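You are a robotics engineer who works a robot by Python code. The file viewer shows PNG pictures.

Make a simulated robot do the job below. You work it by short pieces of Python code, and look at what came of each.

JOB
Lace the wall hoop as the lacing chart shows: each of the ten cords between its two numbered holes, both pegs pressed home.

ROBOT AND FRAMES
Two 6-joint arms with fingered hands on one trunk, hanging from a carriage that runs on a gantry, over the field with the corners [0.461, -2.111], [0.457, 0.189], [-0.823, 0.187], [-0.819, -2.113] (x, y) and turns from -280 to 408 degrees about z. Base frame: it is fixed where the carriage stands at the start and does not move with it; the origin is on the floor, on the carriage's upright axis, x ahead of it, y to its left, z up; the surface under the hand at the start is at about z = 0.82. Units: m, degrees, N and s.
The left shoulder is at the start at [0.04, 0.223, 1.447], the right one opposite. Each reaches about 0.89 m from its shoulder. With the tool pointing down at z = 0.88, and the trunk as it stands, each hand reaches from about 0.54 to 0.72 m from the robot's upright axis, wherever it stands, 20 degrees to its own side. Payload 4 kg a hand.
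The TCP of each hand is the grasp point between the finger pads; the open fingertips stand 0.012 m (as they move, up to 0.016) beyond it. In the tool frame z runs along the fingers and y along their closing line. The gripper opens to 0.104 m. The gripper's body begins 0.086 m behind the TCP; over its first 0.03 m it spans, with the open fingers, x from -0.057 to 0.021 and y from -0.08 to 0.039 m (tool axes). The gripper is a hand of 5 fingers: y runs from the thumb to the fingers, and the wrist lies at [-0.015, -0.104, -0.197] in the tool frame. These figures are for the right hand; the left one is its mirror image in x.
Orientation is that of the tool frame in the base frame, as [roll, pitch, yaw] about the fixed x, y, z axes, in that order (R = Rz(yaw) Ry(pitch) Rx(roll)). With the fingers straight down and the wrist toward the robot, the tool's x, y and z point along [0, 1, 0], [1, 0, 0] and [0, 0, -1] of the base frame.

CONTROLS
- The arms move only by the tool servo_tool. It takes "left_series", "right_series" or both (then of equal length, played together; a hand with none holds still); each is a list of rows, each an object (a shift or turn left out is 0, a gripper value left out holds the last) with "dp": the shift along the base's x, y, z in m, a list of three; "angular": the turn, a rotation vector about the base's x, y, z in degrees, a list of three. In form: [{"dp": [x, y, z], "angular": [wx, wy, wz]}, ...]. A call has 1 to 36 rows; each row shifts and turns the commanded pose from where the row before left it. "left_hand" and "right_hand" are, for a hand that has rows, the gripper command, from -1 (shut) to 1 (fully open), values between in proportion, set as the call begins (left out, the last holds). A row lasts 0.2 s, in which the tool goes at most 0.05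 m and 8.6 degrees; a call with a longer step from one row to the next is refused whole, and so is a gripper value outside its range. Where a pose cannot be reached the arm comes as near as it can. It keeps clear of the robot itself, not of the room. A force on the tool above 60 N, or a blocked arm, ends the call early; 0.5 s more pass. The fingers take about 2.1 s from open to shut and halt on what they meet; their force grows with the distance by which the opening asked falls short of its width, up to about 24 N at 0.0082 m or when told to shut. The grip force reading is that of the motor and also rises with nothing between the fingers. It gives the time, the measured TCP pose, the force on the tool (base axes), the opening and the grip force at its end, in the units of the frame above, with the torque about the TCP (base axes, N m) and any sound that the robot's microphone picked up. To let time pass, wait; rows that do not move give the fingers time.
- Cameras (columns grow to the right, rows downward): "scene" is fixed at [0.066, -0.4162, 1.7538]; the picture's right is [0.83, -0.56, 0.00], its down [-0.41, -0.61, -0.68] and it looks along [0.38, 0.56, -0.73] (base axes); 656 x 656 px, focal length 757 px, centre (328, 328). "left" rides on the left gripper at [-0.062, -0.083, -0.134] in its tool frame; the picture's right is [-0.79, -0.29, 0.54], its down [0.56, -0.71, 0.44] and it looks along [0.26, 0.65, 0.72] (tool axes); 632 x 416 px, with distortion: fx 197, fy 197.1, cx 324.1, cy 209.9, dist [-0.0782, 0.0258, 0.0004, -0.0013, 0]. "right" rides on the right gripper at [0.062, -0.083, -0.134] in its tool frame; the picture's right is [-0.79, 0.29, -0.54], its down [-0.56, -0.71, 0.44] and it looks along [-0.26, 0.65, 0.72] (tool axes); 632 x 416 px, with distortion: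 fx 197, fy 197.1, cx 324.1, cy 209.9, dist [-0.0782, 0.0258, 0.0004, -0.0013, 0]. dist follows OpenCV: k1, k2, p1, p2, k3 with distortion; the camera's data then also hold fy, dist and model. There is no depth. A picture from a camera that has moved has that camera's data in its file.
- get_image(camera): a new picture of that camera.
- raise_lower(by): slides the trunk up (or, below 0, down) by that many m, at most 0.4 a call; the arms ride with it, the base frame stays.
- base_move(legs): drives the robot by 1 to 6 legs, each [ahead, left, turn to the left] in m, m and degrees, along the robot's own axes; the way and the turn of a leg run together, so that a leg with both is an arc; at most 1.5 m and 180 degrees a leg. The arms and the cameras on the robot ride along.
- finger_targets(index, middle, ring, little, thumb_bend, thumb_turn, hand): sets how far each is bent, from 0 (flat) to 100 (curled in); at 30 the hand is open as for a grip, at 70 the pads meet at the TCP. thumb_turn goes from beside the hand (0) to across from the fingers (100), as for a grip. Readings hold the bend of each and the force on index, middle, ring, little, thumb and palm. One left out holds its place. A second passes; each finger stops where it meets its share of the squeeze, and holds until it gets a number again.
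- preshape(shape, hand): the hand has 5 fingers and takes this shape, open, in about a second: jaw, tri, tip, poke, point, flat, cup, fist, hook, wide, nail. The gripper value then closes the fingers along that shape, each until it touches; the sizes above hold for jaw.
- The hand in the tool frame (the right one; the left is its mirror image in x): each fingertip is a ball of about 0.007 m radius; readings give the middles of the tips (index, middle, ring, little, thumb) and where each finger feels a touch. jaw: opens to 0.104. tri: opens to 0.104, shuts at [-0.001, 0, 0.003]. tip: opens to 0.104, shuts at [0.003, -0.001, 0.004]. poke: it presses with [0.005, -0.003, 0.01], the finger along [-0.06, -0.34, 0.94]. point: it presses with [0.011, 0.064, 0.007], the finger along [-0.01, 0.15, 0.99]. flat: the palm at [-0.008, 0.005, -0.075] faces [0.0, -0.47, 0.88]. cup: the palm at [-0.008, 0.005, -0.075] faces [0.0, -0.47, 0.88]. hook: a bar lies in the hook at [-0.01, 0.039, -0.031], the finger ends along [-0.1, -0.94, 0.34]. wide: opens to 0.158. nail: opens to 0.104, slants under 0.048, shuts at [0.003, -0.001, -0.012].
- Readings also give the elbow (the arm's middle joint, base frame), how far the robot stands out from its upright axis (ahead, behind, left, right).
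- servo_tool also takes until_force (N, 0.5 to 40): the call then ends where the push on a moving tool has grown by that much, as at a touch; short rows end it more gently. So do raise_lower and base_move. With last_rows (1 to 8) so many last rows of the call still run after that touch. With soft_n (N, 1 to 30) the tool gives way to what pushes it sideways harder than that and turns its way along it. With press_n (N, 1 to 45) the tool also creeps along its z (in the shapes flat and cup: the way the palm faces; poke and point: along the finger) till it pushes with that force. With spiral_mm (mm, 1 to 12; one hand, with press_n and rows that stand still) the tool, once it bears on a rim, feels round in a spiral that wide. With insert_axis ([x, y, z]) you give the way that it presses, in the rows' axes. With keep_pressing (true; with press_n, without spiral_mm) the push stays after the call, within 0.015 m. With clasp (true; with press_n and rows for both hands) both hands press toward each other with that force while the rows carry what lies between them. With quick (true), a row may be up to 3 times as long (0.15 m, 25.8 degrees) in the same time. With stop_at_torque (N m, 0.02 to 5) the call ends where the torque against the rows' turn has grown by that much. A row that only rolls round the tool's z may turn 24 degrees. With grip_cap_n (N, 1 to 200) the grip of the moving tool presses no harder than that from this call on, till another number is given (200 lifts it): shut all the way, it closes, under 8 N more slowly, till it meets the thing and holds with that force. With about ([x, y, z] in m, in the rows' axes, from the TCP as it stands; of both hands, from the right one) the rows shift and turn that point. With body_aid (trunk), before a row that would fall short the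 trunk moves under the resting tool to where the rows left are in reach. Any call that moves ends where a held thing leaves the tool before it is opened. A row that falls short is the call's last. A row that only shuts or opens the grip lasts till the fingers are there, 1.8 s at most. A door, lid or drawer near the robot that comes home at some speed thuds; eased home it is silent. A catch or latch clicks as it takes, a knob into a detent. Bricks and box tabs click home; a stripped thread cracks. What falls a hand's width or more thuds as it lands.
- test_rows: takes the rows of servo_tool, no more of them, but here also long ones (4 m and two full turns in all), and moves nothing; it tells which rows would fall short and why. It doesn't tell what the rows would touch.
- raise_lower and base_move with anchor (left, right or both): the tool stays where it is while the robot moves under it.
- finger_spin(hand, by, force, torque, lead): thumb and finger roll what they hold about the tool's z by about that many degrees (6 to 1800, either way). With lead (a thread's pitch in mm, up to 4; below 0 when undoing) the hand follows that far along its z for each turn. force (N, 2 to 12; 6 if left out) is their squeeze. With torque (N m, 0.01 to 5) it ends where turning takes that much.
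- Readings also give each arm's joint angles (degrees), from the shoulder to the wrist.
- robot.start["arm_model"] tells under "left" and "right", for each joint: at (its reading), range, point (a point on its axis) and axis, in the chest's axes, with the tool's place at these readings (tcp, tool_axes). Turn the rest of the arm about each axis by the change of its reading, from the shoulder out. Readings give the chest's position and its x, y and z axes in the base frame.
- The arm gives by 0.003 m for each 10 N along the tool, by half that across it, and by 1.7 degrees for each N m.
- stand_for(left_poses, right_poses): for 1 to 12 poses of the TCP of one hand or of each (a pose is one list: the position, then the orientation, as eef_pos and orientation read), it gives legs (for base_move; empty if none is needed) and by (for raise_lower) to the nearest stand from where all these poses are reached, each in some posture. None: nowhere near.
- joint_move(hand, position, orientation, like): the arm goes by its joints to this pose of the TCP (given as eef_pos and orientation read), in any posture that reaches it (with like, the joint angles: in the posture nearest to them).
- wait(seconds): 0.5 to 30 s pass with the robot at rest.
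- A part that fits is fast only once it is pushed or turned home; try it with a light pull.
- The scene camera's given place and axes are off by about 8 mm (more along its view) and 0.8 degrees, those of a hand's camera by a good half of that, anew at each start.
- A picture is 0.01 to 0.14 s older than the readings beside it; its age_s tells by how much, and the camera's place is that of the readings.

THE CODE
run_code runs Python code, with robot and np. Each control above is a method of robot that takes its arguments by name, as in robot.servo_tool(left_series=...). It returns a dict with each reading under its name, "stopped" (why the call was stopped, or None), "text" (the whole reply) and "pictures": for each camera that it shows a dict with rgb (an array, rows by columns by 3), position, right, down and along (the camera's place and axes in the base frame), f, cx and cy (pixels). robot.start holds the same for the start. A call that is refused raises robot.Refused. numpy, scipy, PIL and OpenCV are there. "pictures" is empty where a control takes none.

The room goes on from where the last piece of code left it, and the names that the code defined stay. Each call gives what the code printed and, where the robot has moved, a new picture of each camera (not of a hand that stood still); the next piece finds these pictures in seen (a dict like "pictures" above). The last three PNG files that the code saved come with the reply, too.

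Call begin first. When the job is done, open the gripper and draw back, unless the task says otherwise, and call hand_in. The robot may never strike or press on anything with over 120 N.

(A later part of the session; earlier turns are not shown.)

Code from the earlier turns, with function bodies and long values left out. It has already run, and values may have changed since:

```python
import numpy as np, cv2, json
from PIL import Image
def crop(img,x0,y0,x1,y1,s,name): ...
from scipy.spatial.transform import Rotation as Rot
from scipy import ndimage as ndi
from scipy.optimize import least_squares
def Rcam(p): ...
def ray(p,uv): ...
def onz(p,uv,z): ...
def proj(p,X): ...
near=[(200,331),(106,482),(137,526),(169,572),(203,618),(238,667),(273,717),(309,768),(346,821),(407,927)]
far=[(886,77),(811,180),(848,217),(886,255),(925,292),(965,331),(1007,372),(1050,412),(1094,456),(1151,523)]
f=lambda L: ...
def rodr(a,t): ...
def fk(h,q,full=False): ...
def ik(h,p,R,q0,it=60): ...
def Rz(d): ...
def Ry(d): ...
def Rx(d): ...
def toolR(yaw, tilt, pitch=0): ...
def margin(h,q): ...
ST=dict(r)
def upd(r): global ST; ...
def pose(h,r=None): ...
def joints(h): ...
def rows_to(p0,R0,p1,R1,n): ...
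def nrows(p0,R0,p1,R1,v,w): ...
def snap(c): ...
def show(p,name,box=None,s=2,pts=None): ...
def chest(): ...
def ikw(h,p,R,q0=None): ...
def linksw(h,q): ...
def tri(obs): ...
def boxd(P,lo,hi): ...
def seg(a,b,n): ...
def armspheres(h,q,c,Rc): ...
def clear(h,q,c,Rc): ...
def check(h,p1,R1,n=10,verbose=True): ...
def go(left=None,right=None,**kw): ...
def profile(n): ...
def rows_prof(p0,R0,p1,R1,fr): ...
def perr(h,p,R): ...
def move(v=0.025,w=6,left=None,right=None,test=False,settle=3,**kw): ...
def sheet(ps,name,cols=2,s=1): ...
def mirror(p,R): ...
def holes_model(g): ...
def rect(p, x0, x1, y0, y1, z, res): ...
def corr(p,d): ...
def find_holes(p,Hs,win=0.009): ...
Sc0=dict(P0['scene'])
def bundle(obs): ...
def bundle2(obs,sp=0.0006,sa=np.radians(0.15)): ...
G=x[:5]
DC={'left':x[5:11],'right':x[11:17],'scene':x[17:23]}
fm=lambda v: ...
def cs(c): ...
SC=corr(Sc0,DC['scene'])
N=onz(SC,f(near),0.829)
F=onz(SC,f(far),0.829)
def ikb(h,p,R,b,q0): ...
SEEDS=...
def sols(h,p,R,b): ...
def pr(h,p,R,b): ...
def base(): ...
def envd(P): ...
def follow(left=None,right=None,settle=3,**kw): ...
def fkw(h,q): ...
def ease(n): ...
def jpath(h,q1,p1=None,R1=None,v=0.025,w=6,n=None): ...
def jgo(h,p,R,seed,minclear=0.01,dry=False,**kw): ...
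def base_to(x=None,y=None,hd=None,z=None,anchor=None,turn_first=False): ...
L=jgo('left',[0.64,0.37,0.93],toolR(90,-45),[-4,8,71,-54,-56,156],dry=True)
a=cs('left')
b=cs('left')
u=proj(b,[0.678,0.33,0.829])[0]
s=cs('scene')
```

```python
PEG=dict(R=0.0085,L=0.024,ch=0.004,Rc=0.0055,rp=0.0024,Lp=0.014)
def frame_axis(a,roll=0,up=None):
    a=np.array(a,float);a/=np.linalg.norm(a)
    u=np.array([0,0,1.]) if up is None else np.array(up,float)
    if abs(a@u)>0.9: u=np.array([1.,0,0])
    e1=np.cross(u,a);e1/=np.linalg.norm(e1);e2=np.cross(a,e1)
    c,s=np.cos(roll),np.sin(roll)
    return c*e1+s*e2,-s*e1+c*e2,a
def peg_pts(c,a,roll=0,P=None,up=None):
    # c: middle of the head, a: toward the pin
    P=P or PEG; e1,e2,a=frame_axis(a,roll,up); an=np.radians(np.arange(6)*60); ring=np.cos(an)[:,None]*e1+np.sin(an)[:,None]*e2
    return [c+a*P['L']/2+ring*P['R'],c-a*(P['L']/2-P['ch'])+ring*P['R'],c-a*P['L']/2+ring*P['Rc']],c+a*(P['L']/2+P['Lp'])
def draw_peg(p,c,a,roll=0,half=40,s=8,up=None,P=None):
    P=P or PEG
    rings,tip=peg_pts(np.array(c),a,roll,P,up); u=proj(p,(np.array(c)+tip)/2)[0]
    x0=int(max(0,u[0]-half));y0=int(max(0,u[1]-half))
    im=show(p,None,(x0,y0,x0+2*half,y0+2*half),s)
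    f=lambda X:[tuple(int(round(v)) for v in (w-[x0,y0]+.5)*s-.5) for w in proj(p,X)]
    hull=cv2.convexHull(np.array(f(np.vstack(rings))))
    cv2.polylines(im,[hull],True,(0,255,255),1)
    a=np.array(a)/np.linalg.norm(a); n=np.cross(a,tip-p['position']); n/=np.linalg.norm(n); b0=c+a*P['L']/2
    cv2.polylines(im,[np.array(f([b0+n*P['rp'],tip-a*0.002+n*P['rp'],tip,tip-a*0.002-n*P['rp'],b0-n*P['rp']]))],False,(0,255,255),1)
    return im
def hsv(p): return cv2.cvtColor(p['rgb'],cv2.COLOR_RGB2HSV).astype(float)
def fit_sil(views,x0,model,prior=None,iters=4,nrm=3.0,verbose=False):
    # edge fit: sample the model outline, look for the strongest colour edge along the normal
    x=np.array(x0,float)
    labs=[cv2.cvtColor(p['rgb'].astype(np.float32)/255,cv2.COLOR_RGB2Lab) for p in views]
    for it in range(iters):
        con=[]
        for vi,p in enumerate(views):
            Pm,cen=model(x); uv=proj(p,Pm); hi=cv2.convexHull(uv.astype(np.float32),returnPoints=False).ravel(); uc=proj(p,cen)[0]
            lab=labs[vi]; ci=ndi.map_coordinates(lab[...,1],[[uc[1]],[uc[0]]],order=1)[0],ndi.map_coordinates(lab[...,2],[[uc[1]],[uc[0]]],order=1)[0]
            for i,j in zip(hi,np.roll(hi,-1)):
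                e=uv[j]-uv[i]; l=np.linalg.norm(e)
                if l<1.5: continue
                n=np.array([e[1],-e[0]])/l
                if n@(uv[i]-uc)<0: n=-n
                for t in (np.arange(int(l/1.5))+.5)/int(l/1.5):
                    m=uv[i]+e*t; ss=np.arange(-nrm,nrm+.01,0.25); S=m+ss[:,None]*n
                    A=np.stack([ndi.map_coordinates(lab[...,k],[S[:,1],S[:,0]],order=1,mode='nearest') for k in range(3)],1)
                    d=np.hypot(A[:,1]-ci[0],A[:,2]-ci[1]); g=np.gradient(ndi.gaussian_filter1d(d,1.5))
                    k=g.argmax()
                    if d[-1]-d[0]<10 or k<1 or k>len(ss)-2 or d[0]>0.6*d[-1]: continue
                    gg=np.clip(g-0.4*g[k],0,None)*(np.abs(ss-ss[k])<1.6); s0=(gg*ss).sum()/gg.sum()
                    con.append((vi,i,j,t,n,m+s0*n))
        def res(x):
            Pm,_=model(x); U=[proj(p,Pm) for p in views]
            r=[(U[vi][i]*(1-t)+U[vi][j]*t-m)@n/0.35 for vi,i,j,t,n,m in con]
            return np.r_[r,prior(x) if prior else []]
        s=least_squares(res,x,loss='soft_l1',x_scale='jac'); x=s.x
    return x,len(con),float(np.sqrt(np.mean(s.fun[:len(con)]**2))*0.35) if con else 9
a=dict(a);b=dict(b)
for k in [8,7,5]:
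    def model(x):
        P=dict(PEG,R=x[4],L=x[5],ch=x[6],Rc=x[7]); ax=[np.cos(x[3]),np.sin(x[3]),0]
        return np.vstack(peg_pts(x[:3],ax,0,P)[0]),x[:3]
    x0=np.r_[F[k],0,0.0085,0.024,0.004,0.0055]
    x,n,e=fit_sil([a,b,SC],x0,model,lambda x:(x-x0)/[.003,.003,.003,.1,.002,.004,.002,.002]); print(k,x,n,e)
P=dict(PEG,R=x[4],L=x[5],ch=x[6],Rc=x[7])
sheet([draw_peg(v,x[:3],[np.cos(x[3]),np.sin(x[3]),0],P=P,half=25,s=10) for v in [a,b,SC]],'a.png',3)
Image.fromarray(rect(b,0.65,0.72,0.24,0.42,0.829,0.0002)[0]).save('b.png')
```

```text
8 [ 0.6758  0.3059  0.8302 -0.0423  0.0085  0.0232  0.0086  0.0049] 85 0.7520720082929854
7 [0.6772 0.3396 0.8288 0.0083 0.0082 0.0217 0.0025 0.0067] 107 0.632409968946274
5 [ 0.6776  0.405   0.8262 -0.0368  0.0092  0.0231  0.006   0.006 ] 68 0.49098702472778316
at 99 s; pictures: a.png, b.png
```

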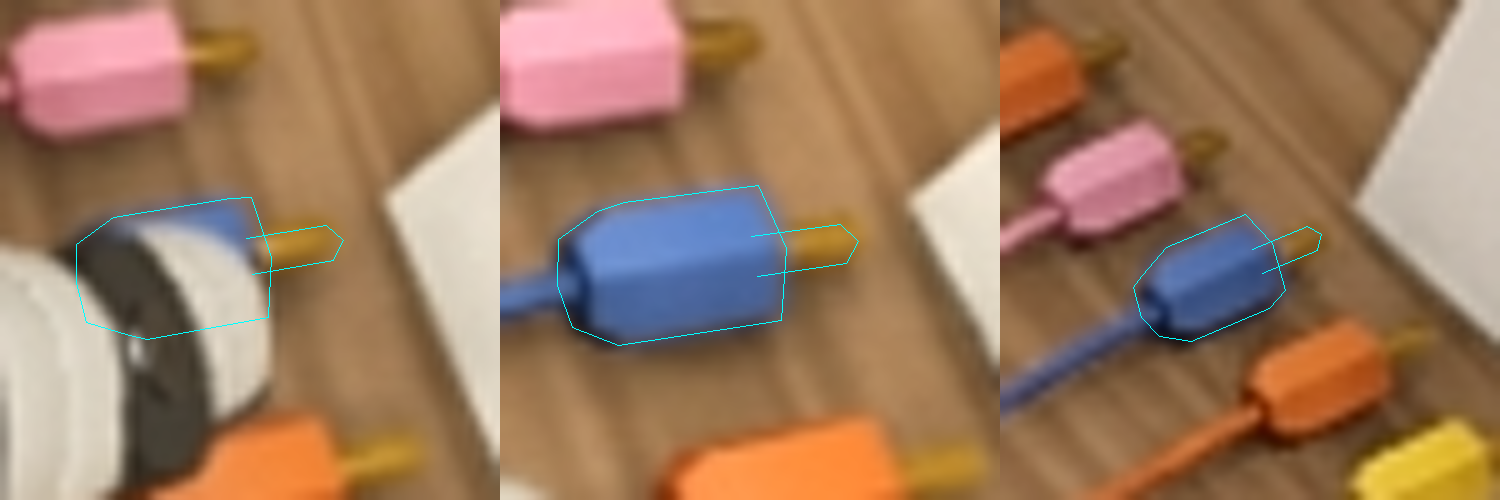

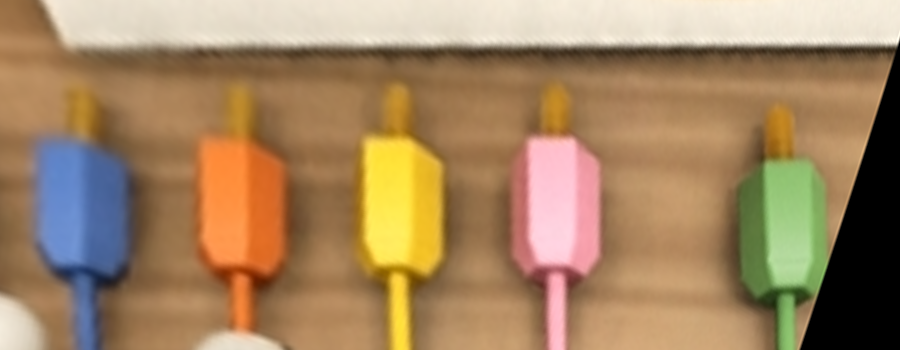

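```python
PEG=dict(R=0.0086,L=0.023,ch=0.004,Rc=0.0058,rp=0.0024,Lp=0.0145)
def touch(h,d,dist,f=2,step=0.002,**kw):
    d=np.array(d,float)/np.linalg.norm(d); n=min(36,int(np.ceil(dist/step)))
    return upd(robot.servo_tool(**{h+'_series':[{'dp':list(map(float,d*dist/n))}]*n},until_force=f,**kw))
def tipsw(h):
    t,R=pose(h); return np.array(ST[h+'_fingertips'])@R.T+t
def brief(h):
    print(h,'p',ST[h+'_eef_pos'],'F',ST[h+'_contact_force'],'mF',ST.get(h+'_mean force'),'w',ST[h+'_grip_width'],'ff',ST[h+'_finger forces'],[l for l in ST['text'].split('\n') if 'touch' in l or 'sound' in l or 'heard' in l])
go(left=([0.625,0.369,0.85],None))
r=touch('left',[0,0,-1],0.028,2)
print(r['text']); print(tipsw('left'))
r=upd(robot.wait(seconds=0.6)); brief('left')
rr=cs('right'); u=proj(rr,pose('left')[0])[0]; show(rr,'a.png',(u[0]-80,u[1]-60,u[0]+50,u[1]+40),8)
```

```text
STOPPED: stopped in row 12 (left hand): the force on the tool changed by as much as was asked; the commanded pose now lies on the row's line, as far along as the tool got
t: 102.3
left_eef_pos: [0.6262, 0.3668, 0.8326]
left_orientation: [179.9, 44.8, 179.7]
left_contact_force: [-0.3, -0.1, 1.9]
left_moment: [-0.04, -0.02, -0.02]
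left_grip_width: 0.0228
left_gripper_force: 0.1
left_shape: tip
left_bend: [63.0, 93.0, 95.0, 96.0, 62.0, 100.0]
left_finger forces: [0.1, 0.0, 0.0, 0.0, 1.4, 0.0]
left_fingertips: [[-0.0068, 0.0167, 0.0042], [0.01, -0.0038, -0.0472], [0.0264, -0.0066, -0.0552], [0.0431, -0.0104, -0.0625], [-0.0006, -0.0186, 0.0031]]
left_touch: [-, -, -, -, [0.005, -0.0197, 0.012]]
left_joint angles: [-9.2, 7.5, 0.0, 75.5, -54.9, -56.8, 156.2]
left_elbow: [0.1866, 0.3286, 1.0605]
right_eef_pos: [0.4273, -0.2815, 1.0342]
right_orientation: [-179.7, -45.1, 69.5]
right_contact_force: [-0.5, 0.2, 0.7]
right_moment: [0.0, -0.02, 0.03]
right_grip_width: 0.0194
right_gripper_force: 0.1
right_shape: tip
right_bend: [63.0, 93.0, 95.0, 96.0, 63.0, 100.0]
right_finger forces: [0.1, 0.1, 0.1, 0.1, 0.0, 0.1]
right_fingertips: [[0.0071, 0.0159, 0.0036], [-0.0094, -0.0032, -0.0472], [-0.0261, -0.0064, -0.0557], [-0.0419, -0.0091, -0.0615], [0.0004, -0.0201, 0.0026]]
right_joint angles: [-7.2, 27.8, 0.0, 123.1, 55.2, -62.2, 30.5]
right_elbow: [-0.0234, -0.2892, 1.0949]
left joints allow a turn about the tool's z of: [90.0, -40.0]
trunk travel left (down, up): [-0.656, 0.144]
robot x, y, heading: [0.0786, 0.0796, -20.3]
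stands out: [0.494, 0.094, 0.499, 0.455]
chest position: [0.0786, 0.0773, 1.4041]
chest axes: [[0.9386, -0.345, 0.0001], [0.345, 0.9386, 0.0], [-0.0001, 0.0, 1.0]]
stopped in row 12 (left hand): the force on the tool changed by as much as was asked; the commanded pose now lies on the row's line, as far along as the tool got
[[0.6341 0.3835 0.8344]
 [0.5858 0.3631 0.859 ]
 [0.5685 0.3604 0.8532]
 [0.5515 0.3567 0.8466]
 [0.6287 0.3482 0.8308]]
left p [0.6246, 0.3679, 0.8332] F [1.3, -0.2, 2.6] mF [0.05, -0.21, 1.47] w 0.0227 ff [0.0, 0.1, 0.0, 0.1, 1.5, 0.0] ['left_touch: [-, -, -, -, [0.0055, -0.0194, 0.0125]]']
at 103 s; pictures: scene, left, a.png
```

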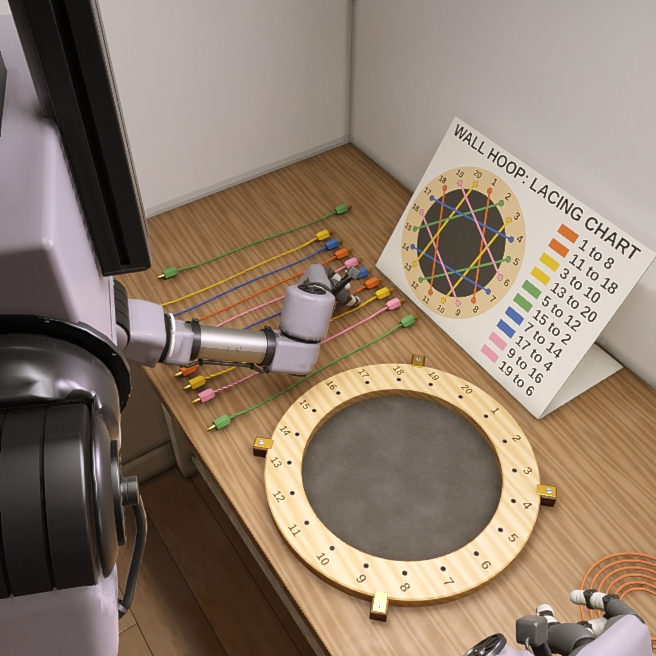

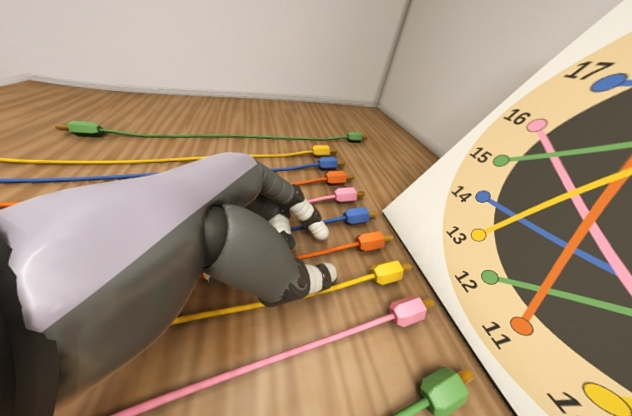

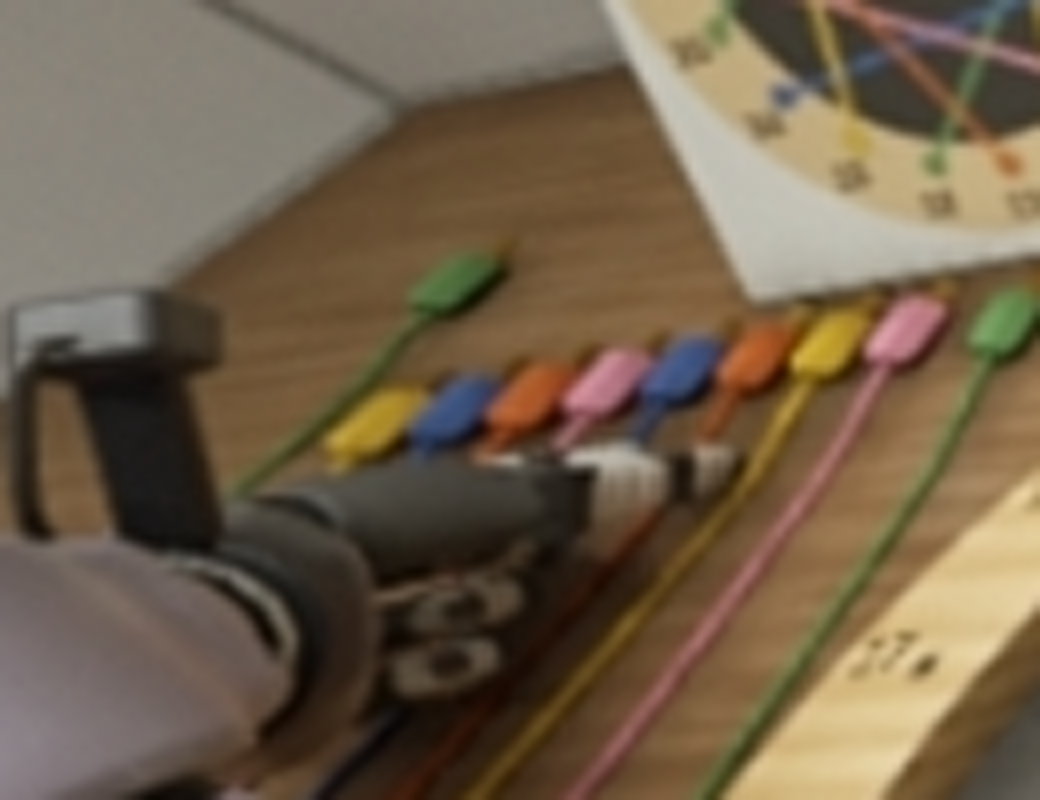

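```python
go(left=([0.60,0.369,0.875],None))
b=base(); print(b)
for t in [0,-15]:
    pr('left',[0.566,0.369,0.833],toolR(90,t),b)
    pr('left',[0.566,0.369,1.18],toolR(90,t-45),b)
    pr('left',[0.566,0.369,1.18],toolR(30,t-45),b)
for b in [(0,0,0,1.446),(0,0,0,1.54)]:
  for p in [[0.5,0.1,1.17],[0.5,0.0,1.17]]:
    for yaw,t in [(0,-45),(0,-70),(-30,-60)]:
        print(yaw,t,end=' ');pr('left',p,toolR(yaw,t),b)
b=(0,0,0,1.446)
for yaw in [110,135,160]:
  for p in [[0.5,0.0,0.87],[0.5,-0.1,0.87],[0.4,-0.1,0.87]]:
    print(yaw,end=' ');pr('right',p,toolR(yaw,-50),b)
```

```text
[  0.0786   0.0796 -20.3      1.4041]
left [0.566 0.369 0.833] [  0.0786   0.0796 -20.3      1.4041]
     [  0.   9.  82. -26. -95. 110.] m17 0.040 table 17
left [0.566 0.369 1.18 ] [  0.0786   0.0796 -20.3      1.4041]
     [  -3.   13.  141.  -41. -109.  105.] m3 0.177 table 4
left [0.566 0.369 1.18 ] [  0.0786   0.0796 -20.3      1.4041]
left [0.566 0.369 0.833] [  0.0786   0.0796 -20.3      1.4041]
     [ -7.   7.  88. -33. -83. 121.] m15 0.039 table 17
left [0.566 0.369 1.18 ] [  0.0786   0.0796 -20.3      1.4041]
     [-15.  10. 140. -48. -89. 122.] m4 0.193 table 4
left [0.566 0.369 1.18 ] [  0.0786   0.0796 -20.3      1.4041]
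0 -45 left [0.5  0.1  1.17] (0, 0, 0, 1.446)
     [ 12.  -7. 125.  28. -93.  28.] m1 0.247 table 4
     [  13.   17.  110. -130.   75. -152.] m20 0.259 table 4
0 -70 left [0.5  0.1  1.17] (0, 0, 0, 1.446)
     [  4.   8. 121.  59. -67.  38.] m16 0.256 table 4
-30 -60 left [0.5  0.1  1.17] (0, 0, 0, 1.446)
     [ 22.  11. 104.  75. -93.  19.] m19 0.234 chart 15
0 -45 left [0.5  0.   1.17] (0, 0, 0, 1.446)
     [  12.   -5.  112. -149.   81. -157.] m3 0.245 table 4
0 -70 left [0.5  0.   1.17] (0, 0, 0, 1.446)
-30 -60 left [0.5  0.   1.17] (0, 0, 0, 1.446)
0 -45 left [0.5  0.1  1.17] (0, 0, 0, 1.54)
     [  5.  -6. 116.  31. -78.  20.] m2 0.279 chart 15
0 -70 left [0.5  0.1  1.17] (0, 0, 0, 1.54)
     [  1.   7. 109.  65. -60.  22.] m15 0.268 chart 15
-30 -60 left [0.5  0.1  1.17] (0, 0, 0, 1.54)
     [ 19.   9.  92.  73. -88.   4.] m17 0.234 chart 15
     [  21.   13.   67. -102.   84.  162.] m10 0.234 chart 15
0 -45 left [0.5  0.   1.17] (0, 0, 0, 1.54)
     [   5.   -4.  102. -146.   66. -168.] m4 0.279 chart 15
0 -70 left [0.5  0.   1.17] (0, 0, 0, 1.54)
-30 -60 left [0.5  0.   1.17] (0, 0, 0, 1.54)
     [ 19.  -7.  92.  57. -89.   4.] m1 0.234 chart 15
     [  21.    1.   69. -113.   80.  165.] m7 0.234 chart 15
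110 right [0.5  0.   0.87] (0, 0, 0, 1.446)
     [   7.   -6.   59. -118.   54.   18.] m2 0.041 hoop 17
110 right [ 0.5  -0.1   0.87] (0, 0, 0, 1.446)
     [   5.   -1.   83.   56.  -67. -142.] m7 0.037 board 16
     [   6.    5.   59. -107.   59.   15.] m13 0.037 board 16
110 right [ 0.4  -0.1   0.87] (0, 0, 0, 1.446)
     [ -12.   -2.  100.   56.  -67. -142.] m6 0.037 board 16
     [ -11.    6.   77. -107.   59.   17.] m14 0.037 board 16
135 right [0.5  0.   0.87] (0, 0, 0, 1.446)
     [  21.   -2.   40. -119.   74.    2.] m6 0.041 hoop 17
135 right [ 0.5  -0.1   0.87] (0, 0, 0, 1.446)
     [  19.    2.   64.   61.  -87. -160.] m10 0.027 board 16
     [  21.    8.   39. -112.   80.   -2.] m16 0.027 board 16
135 right [ 0.4  -0.1   0.87] (0, 0, 0, 1.446)
     [  -0.    3.   89.   62.  -89. -155.] m11 0.027 board 16
     [   1.    9.   65. -110.   81.    5.] m17 0.027 board 16
160 right [0.5  0.   0.87] (0, 0, 0, 1.446)
160 right [ 0.5  -0.1   0.87] (0, 0, 0, 1.446)
160 right [ 0.4  -0.1   0.87] (0, 0, 0, 1.446)
     [  14.    1.   71.   56. -108. -171.] m1 0.027 board 16
     [  16.    9.   48. -122.  100.  -11.] m15 0.027 board 16
at 104 s; pictures: scene, left
```

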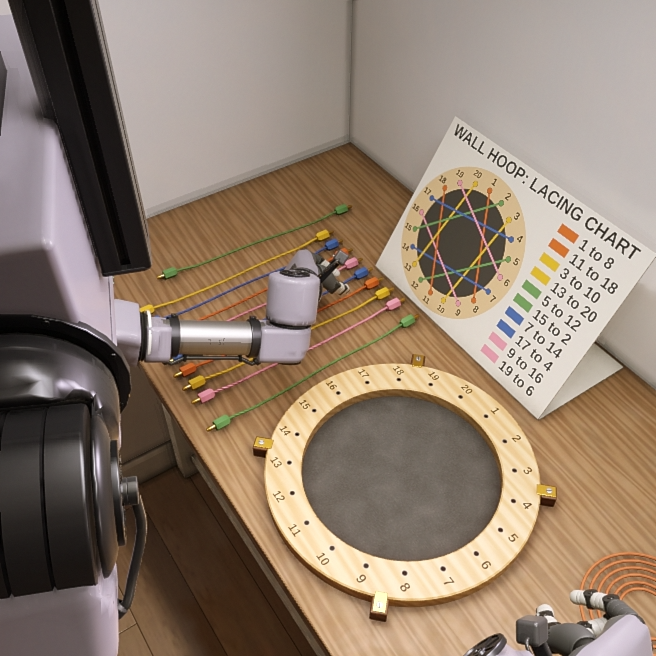

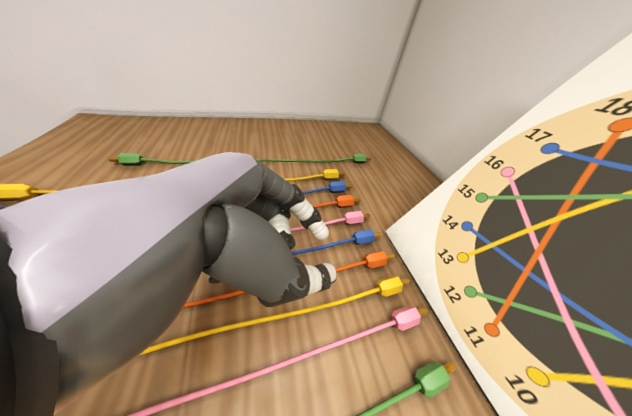

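```python
go(left=([0.566,0.369,0.87],toolR(90,0)),left_hand=-0.72)
go(left=([0.566,0.369,0.845],None))
a=cs('left')
im,xs,ys=rect(a,0.52,0.62,0.32,0.42,0.8225,0.0002)
t=tipsw('left')
for k in (0,4): cv2.circle(im,(int((ys[0]-t[k,1])/0.0002),int((xs[0]-t[k,0])/0.0002)),35,(0,255,255),1)
Image.fromarray(im).save('a.png'); print(t[[0,4]]); brief('left')
```

```text
OFF left [-0.0015  0.0028 -0.0044] [ 0.4 -0.2  0.3] []
[[0.575  0.3826 0.8419]
 [0.5662 0.353  0.8428]]
left p [0.5673, 0.3688, 0.8457] F [0.0, -0.8, -0.4] mF [0.02, -0.12, -0.29] w 0.014 ff [0.0, 0.0, 0.0, 0.0, 0.0, 0.1] []
at 108 s; pictures: scene, left, a.png
```

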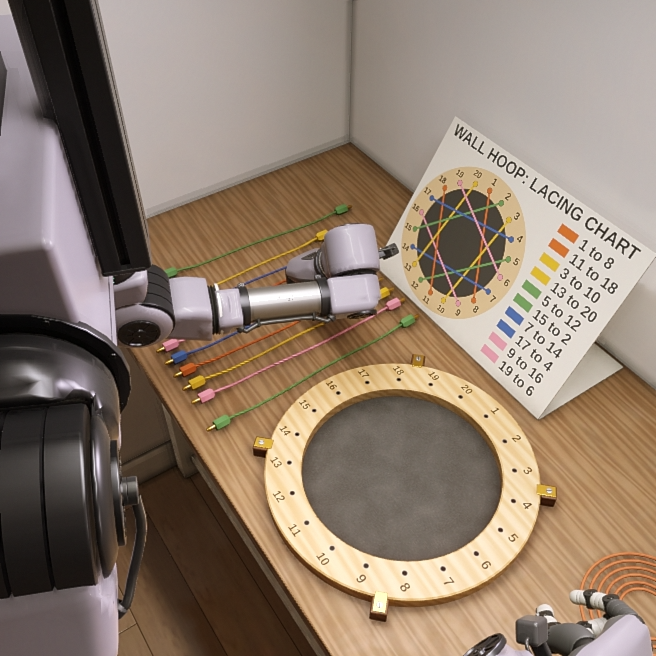

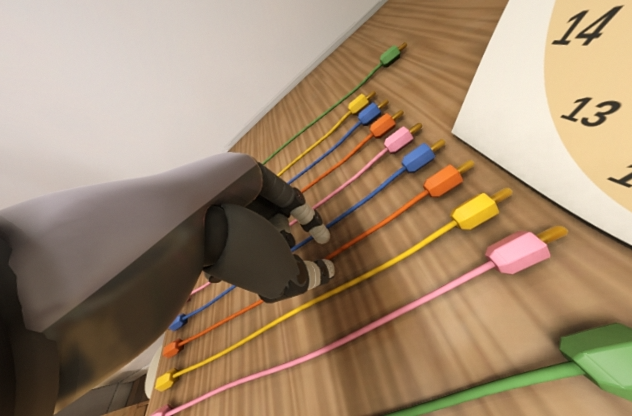

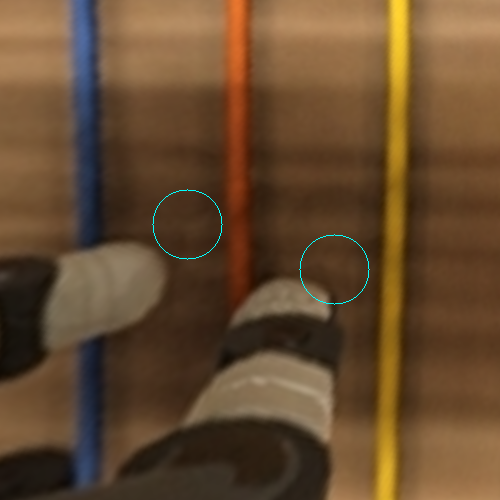

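```python
p,R=pose('left'); move(left=(p+[0,0.004,-0.004],R))
r=touch('left',[0,0,-1],0.016,2); brief('left')
r=upd(robot.servo_tool(left_series=[{}]*6,left_hand=-1,press_n=3)); brief('left'); print(ST['left_fingertips'])
r=upd(robot.servo_tool(left_series=[{'dp':[0,0,0.006]}]*5+[{}]*2)); brief('left'); print(ST['left_fingertips'])
a=cs('left'); show(a,'a.png',(260,190,400,320),7)
```

```text
STOPPED: stopped in row 7 (left hand): the force on the tool changed by as much as was asked; the commanded pose now lies on the row's line, as far along as the tool got
left p [0.5674, 0.3723, 0.833] F [0.2, 0.6, 0.5] mF [0.28, 0.05, 0.05] w 0.0155 ff [0.1, 0.0, 0.1, 0.0, 0.4, 0.0] ['left_touch: [-, -, -, -, [-0.0033, -0.019, 0.0115]]']
left p [0.5674, 0.3718, 0.8306] F [0.0, 0.3, -0.7] mF [0.21, -0.49, 1.96] w 0.0 ff [0.0, 0.1, 0.1, 0.0, 0.0, 0.1] []
[[-0.0036, -0.0114, -0.0026], [0.0096, 0.0007, -0.0522], [0.0272, -0.0065, -0.0628], [0.0419, -0.0087, -0.0677], [0.0049, 0.0083, -0.0013]]
left p [0.5681, 0.373, 0.8615] F [-0.4, -0.9, 0.2] mF [0.0, -0.84, -0.29] w 0.0 ff [0.1, 0.1, 0.0, 0.0, 0.1, 0.0] []
[[-0.0047, -0.0042, 0.0022], [0.0095, -0.0031, -0.0485], [0.0255, -0.0066, -0.0564], [0.0427, -0.0097, -0.0621], [0.0052, 0.0008, 0.0005]]
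at 115 s; pictures: scene, left, a.png
```

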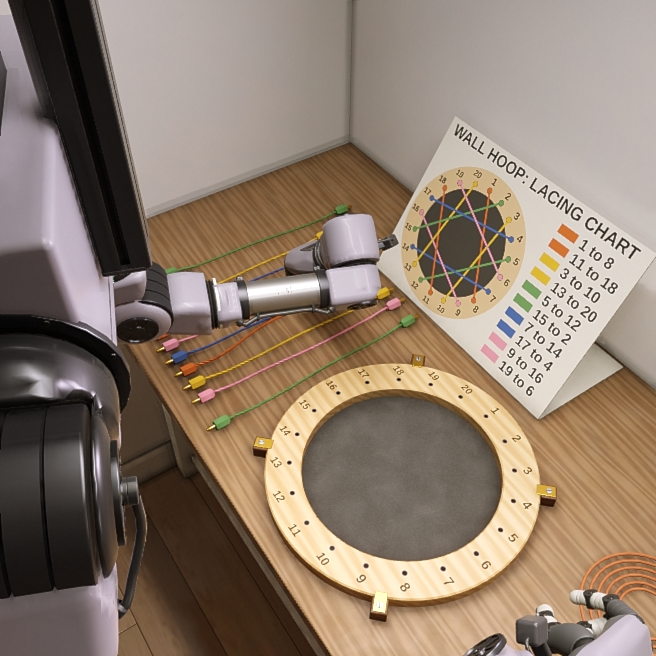

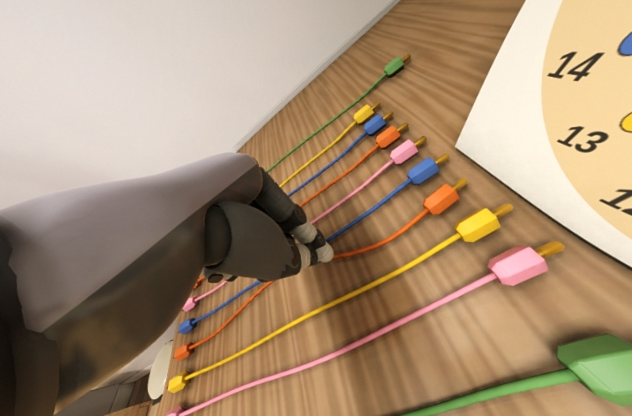

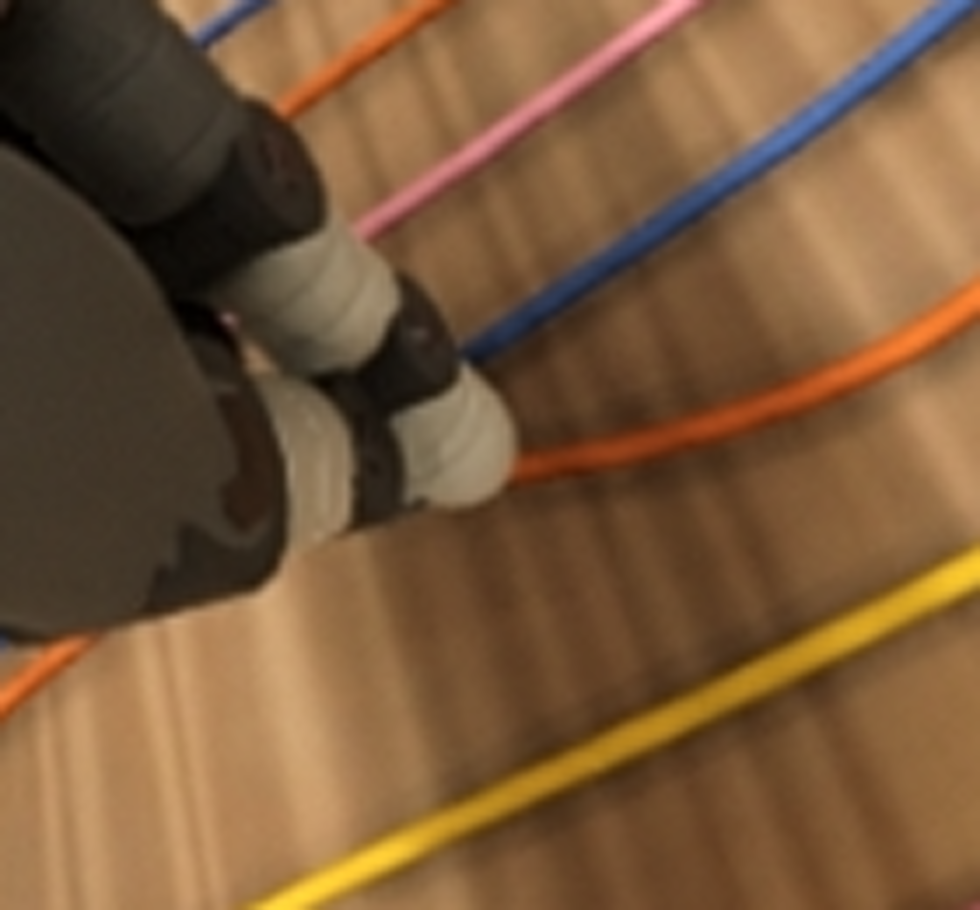

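```python
r=upd(robot.wait(seconds=1.0)); print(r['text'])
rr=cs('right'); u=proj(rr,pose('left')[0])[0]; show(rr,'a.png',(u[0]-80,u[1]-50,u[0]+50,u[1]+60),8)
```

```text
t: 118.3
left_eef_pos: [0.5681, 0.373, 0.8614]
left_orientation: [179.6, 0.3, -179.7]
left_contact_force: [0.1, -0.6, 0.4]
left_mean force: [0.0, 0.4, -0.38]
left_moment: [-0.03, -0.02, 0.0]
left_grip_width: 0.0
left_gripper_force: 24.1
left_shape: tip
left_bend: [72.0, 93.0, 95.0, 96.0, 70.0, 100.0]
left_finger forces: [0.1, 0.0, 0.0, 0.0, 0.1, 0.1]
left_fingertips: [[-0.0047, -0.0042, 0.0022], [0.0095, -0.0031, -0.0485], [0.0255, -0.0066, -0.0564], [0.0427, -0.0097, -0.0621], [0.0052, 0.0008, 0.0005]]
left_joint angles: [0.1, 9.9, 0.0, 87.5, -25.5, -99.9, 107.8]
left_elbow: [0.2425, 0.3182, 1.0627]
right_eef_pos: [0.4272, -0.2816, 1.0342]
right_orientation: [-179.7, -45.1, 69.5]
right_contact_force: [0.1, 0.7, 0.5]
right_mean force: [0.03, -0.07, 0.08]
right_moment: [0.0, 0.0, -0.02]
right_grip_width: 0.0194
right_gripper_force: 0.1
right_shape: tip
right_bend: [63.0, 93.0, 95.0, 96.0, 63.0, 100.0]
right_finger forces: [0.1, 0.1, 0.0, 0.1, 0.0, 0.0]
right_fingertips: [[0.0071, 0.0159, 0.0036], [-0.0094, -0.0032, -0.0472], [-0.0261, -0.0064, -0.0557], [-0.0419, -0.0091, -0.0615], [0.0004, -0.0201, 0.0026]]
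right_joint angles: [-7.2, 27.8, 0.0, 123.1, 55.2, -62.2, 30.5]
right_elbow: [-0.0234, -0.2892, 1.0949]
trunk travel left (down, up): [-0.656, 0.144]
robot x, y, heading: [0.0785, 0.0796, -20.3]
stands out: [0.494, 0.094, 0.488, 0.455]
chest position: [0.0785, 0.0773, 1.4041]
chest axes: [[0.9386, -0.345, 0.0], [0.345, 0.9386, 0.0], [0.0, 0.0, 1.0]]
at 119 s; pictures: scene, a.png
```

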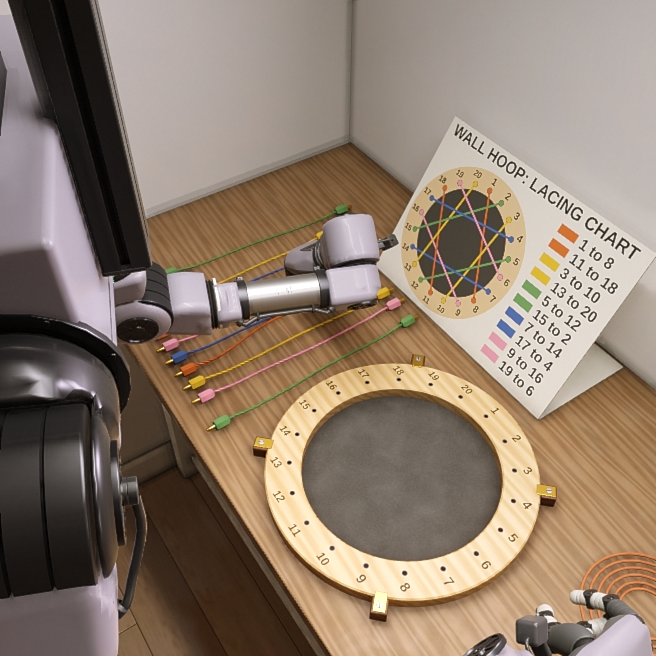

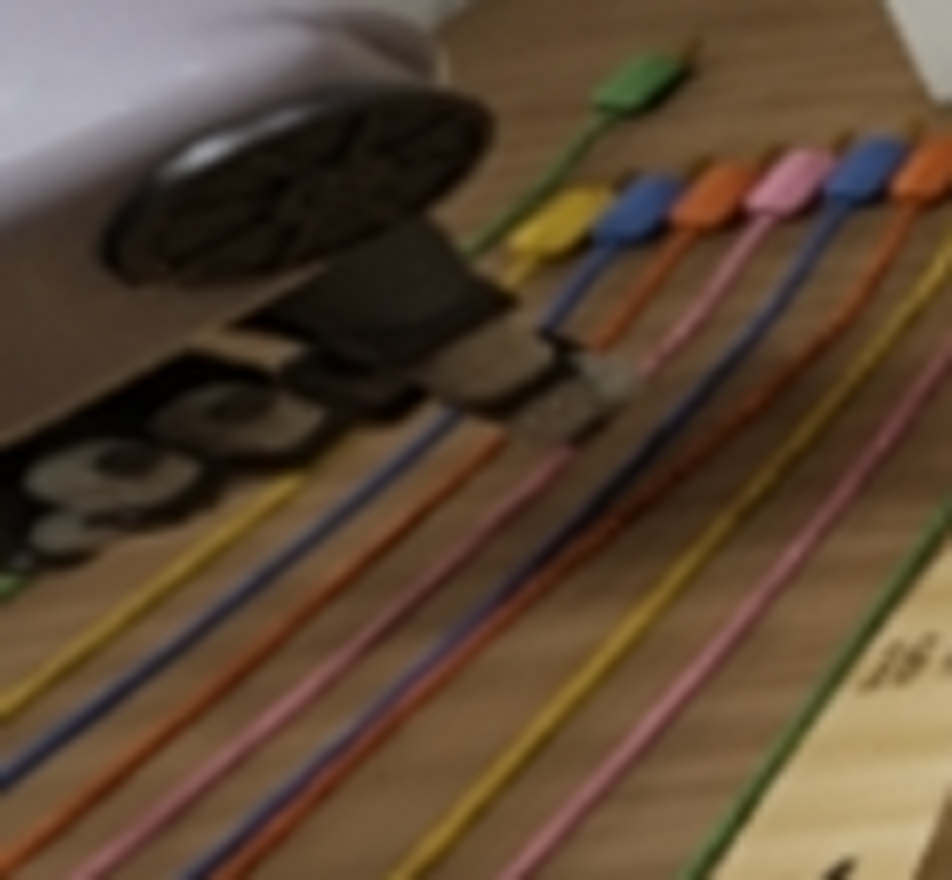

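```python
ZT=0.8205
def fit_table_peg(views,c0,yaw0):
    x0=np.r_[c0[:2],np.radians(yaw0)]
    def model(x):
        c=np.array([x[0],x[1],ZT+0.0075]); return np.vstack(peg_pts(c,[np.cos(x[2]),np.sin(x[2]),0])[0]),c
    x,n,e=fit_sil(views,x0,model,lambda x:(x-x0)/[.005,.005,.1],iters=5)
    return np.array([x[0],x[1],ZT+0.0075]),np.degrees(x[2]),n,e
def unit(v): v=np.array(v,float); return v/np.linalg.norm(v)
def grip_frame(h,tilt=45,lean=0):
    # columns in the tool frame: a (toward the pin), u (thumb->index), d = the side that faces the table
    s=1 if h=='left' else -1
    u=unit([-0.007*s,0.030,0.001]); a=np.array([-np.sin(np.radians(90-tilt))*s,0,np.cos(np.radians(90-tilt))]); a=unit(a-(a@u)*u)
    u=Rot.from_rotvec(a*np.radians(lean*s)).apply(u)
    return np.stack([a,u,np.cross(a,u)],1)
def Rpick(h,yaw,tilt=45,lean=0):
    s=1 if h=='left' else -1
    a=Rz(yaw)@[1,0,0]; u=Rz(yaw)@[0,s,0]
    return np.stack([a,u,np.cross(a,u)],1)@grip_frame(h,tilt,lean).T
PINCH={'left':np.array([-0.0035,-0.0005,0.0033]),'right':np.array([0.0035,-0.0005,0.0033])}
for l in (0,6): R=Rpick('left',0,45,l); print(R, (np.array([[-0.007,0.0145,0.004],[0,-0.0155,0.003],[0.0431,-0.0104,-0.0625]])-PINCH['left'])@R.T)
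r=upd(robot.servo_tool(left_series=[{'dp':[0,0,0.01]}]*2+[{}]*2,left_hand=-0.55))
R=Rpick('left',2,45,6)
go(left=(np.array([0.655,0.26,0.868])-R@PINCH['left'],R))
a=cs('left'); c,yw,n,e=fit_table_peg([a],F[9],2); print(c,yw,n,e,F[9]); brief('left'); print(tipsw('left'),joints('left'))
sheet([draw_peg(a,c,Rz(yw)@[1,0,0],half=30,s=10)],'a.png',1)
```

```text
[[-0.6769 -0.1817  0.7133]
 [-0.2271  0.9733  0.0324]
 [-0.7001 -0.14   -0.7001]] [[ 0.0001  0.0154 -0.0001]
 [ 0.0001 -0.0154 -0.0001]
 [-0.0767 -0.0224  0.0148]]
[[-0.6769 -0.1817  0.7133]
 [-0.2991  0.9534 -0.0409]
 [-0.6726 -0.241  -0.6997]] [[ 0.0001  0.0153 -0.0018]
 [ 0.0001 -0.0153  0.0015]
 [-0.0767 -0.0207  0.0171]]
[0.6699 0.2628 0.828 ] -1.1308512210363557 39 0.6875972762825957 [0.6742 0.2595 0.829 ]
left p [0.6498, 0.2576, 0.8661] F [-0.7, 0.2, -0.4] mF [-0.3, 0.02, -0.06] w 0.0214 ff [0.0, 0.1, 0.1, 0.0, 0.0, 0.1] []
[[0.6533 0.2765 0.864 ]
 [0.6103 0.2516 0.8936]
 [0.594  0.2442 0.8902]
 [0.5791 0.2358 0.8835]
 [0.6563 0.239  0.8685]] [  1.8  -5.1  77.9 -50.8 -70.5 156.4]
at 125 s; pictures: scene, left, a.png
```

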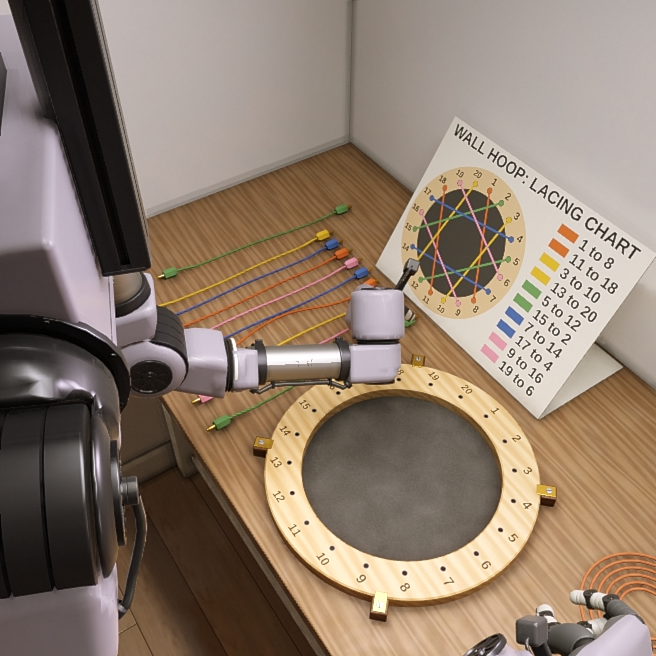

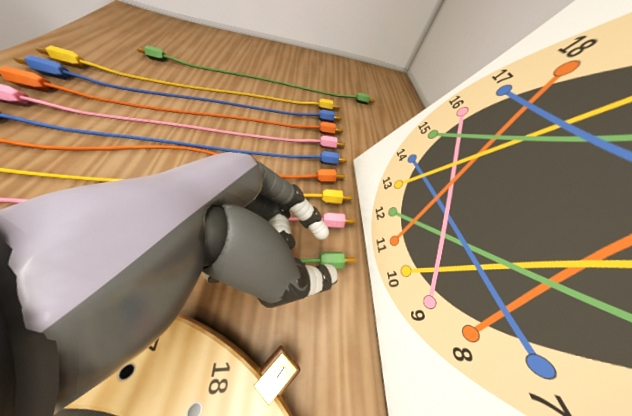

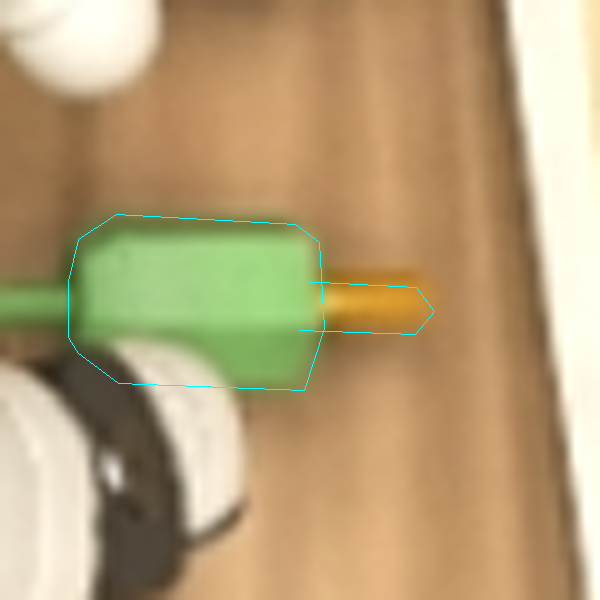

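```python
R=Rpick('left',1,45,5)
move(left=(c+[-0.001,0,0.022]-R@PINCH['left'],R),left_hand=-0.45)
p,_=pose('left'); print(perr('left',c+[-0.001,0,0.022]-R@PINCH['left'],R))
r=touch('left',[0,0,-1],0.026,2); brief('left'); print(tipsw('left'))
a=cs('left'); c2,yw,n,e=fit_table_peg([a],c,1); print(c2,yw,n,e)
sheet([draw_peg(a,c2,Rz(yw)@[1,0,0],half=40,s=10)],'a.png',1)
```

```text
(array([ 0.0014, -0.0014,  0.0016]), array([ 0.3522, -0.3224, -0.1169]))
STOPPED: stopped in row 11 (left hand): the force on the tool changed by as much as was asked; the commanded pose now lies on the row's line, as far along as the tool got
left p [0.6641, 0.2652, 0.8328] F [-0.8, 0.2, 0.8] mF [0.41, -0.17, -0.34] w 0.0278 ff [0.1, 0.0, 0.0, 0.0, 0.1, 0.0] []
[[0.6682 0.2873 0.83  ]
 [0.6243 0.2592 0.8599]
 [0.6079 0.2522 0.8563]
 [0.5929 0.2442 0.8492]
 [0.6706 0.2431 0.8356]]
[0.6722 0.2632 0.828 ] 2.3035022196918273 56 0.23423199688497534
at 129 s; pictures: scene, left, a.png
```

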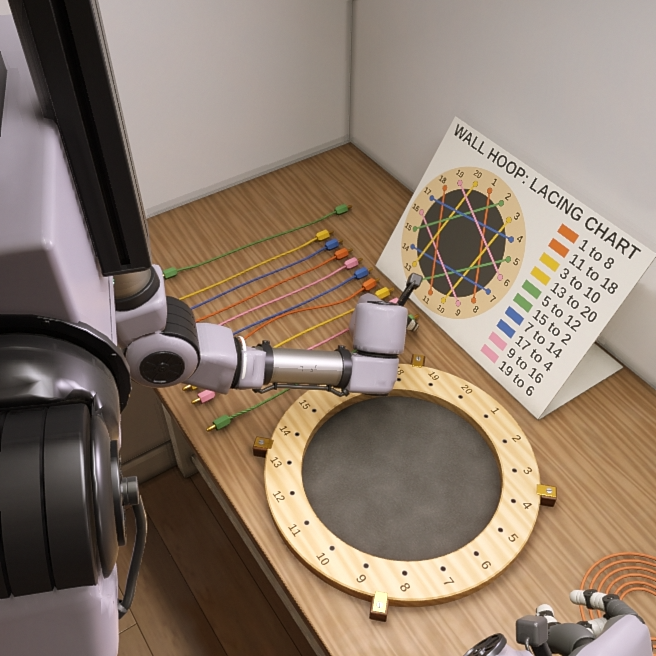

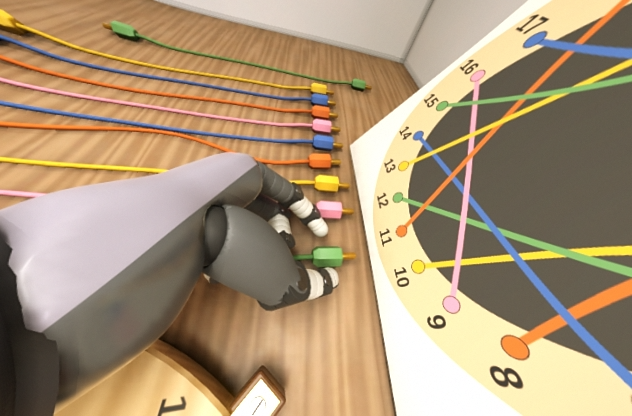

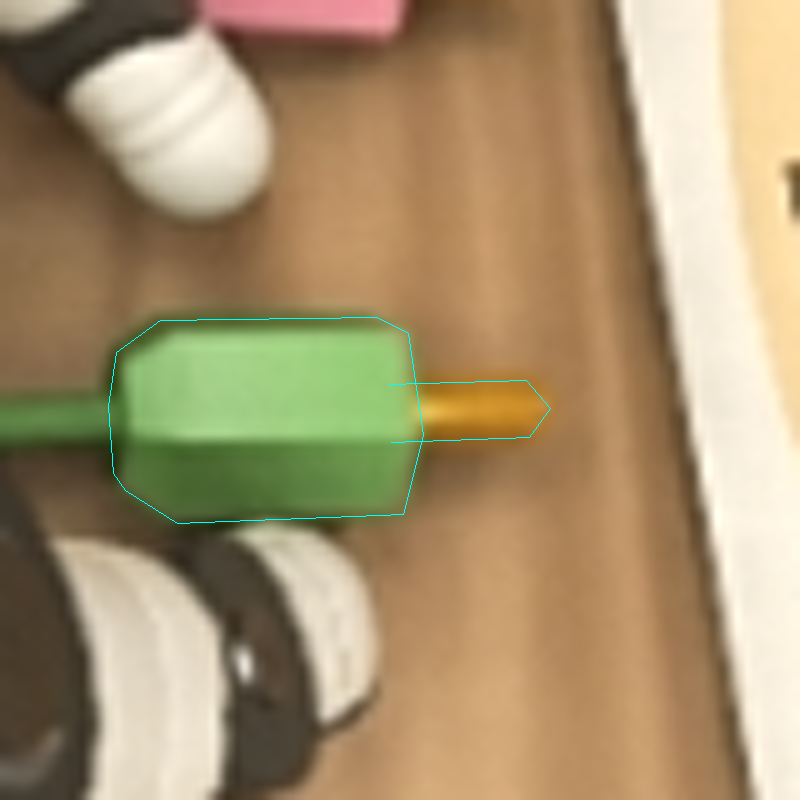

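```python
R=Rpick('left',2,45,-1)
move(left=(c2+[-0.0005,0,0.008]-R@PINCH['left'],R),left_hand=-0.57)
r=upd(robot.wait(seconds=1.0))
r=touch('left',[0,0,-1],0.010,3,step=0.001); brief('left'); print(tipsw('left')[[0,4]])
a0=cs('left')
r=upd(robot.servo_tool(left_series=[{}],left_hand=-1,grip_cap_n=10)); brief('left');print(tipsw('left')[[0,4]],ST['left_gripper_force'])
r=upd(robot.wait(seconds=1.0)); brief('left');print(ST['left_fingertips'],ST['left_gripper_force'])
a1=cs('left')
r=upd(robot.servo_tool(left_series=[{'dp':[0,0,0.005]}]*6+[{}]*3)); brief('left');print(ST['left_fingertips'],ST['left_gripper_force'])
a2=cs('left')
sheet([show(a,None,(280,210,370,300),6) for a in (a0,a1,a2)],'a.png',3)
```

```text
STOPPED: stopped in row 6 (left hand): the force on the tool changed by as much as was asked; the commanded pose now lies on the row's line, as far along as the tool got
left p [0.6671, 0.2607, 0.8323] F [-1.2, 0.6, 1.6] mF [-0.02, 0.13, -0.02] w 0.0224 ff [0.1, 0.1, 0.1, 0.0, 0.0, 0.1] []
[[0.6713 0.2797 0.8308]
 [0.6734 0.2427 0.8328]]
left p [0.6677, 0.2599, 0.8333] F [0.4, -0.9, 5.3] mF [-0.12, 0.14, 3.14] w 0.0025 ff [10.8, 0.0, 0.0, 0.0, 11.7, 0.0] ['left_touch: [[-0.0046, 0.0045, 0.0061], -, -, -, [0.0032, -0.008, 0.0072]]']
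[[0.6733 0.2695 0.8333]
 [0.6726 0.2476 0.8313]] 10.4
left p [0.6678, 0.2599, 0.8332] F [0.1, -0.4, 6.0] mF [-0.38, -0.34, 5.26] w 0.0025 ff [11.0, 0.0, 0.0, 0.0, 11.4, 0.1] ['left_touch: [[-0.0038, 0.0058, 0.0056], -, -, -, [0.0023, -0.0081, 0.0046]]']
[[-0.006, 0.0081, 0.0047], [0.01, -0.0028, -0.0584], [0.0272, -0.0048, -0.0649], [0.0429, -0.0084, -0.0693], [0.0006, -0.0121, 0.0023]] 10.3
STOPPED: stopped in row 5 (left hand): the held thing left the tool; the commanded pose is now the measured one
left p [0.6671, 0.2609, 0.8475] F [-0.1, 1.1, -0.5] mF [-0.38, -0.34, 5.26] w 0.0 ff [0.0, 0.0, 0.1, 0.1, 0.0, 0.0] []
[[-0.0065, 0.0023, 0.0039], [0.0096, -0.0038, -0.0483], [0.0262, -0.0068, -0.0561], [0.0419, -0.0096, -0.0616], [0.0011, -0.0085, 0.0034]] 9.7
at 136 s; pictures: scene, left, a.png
```

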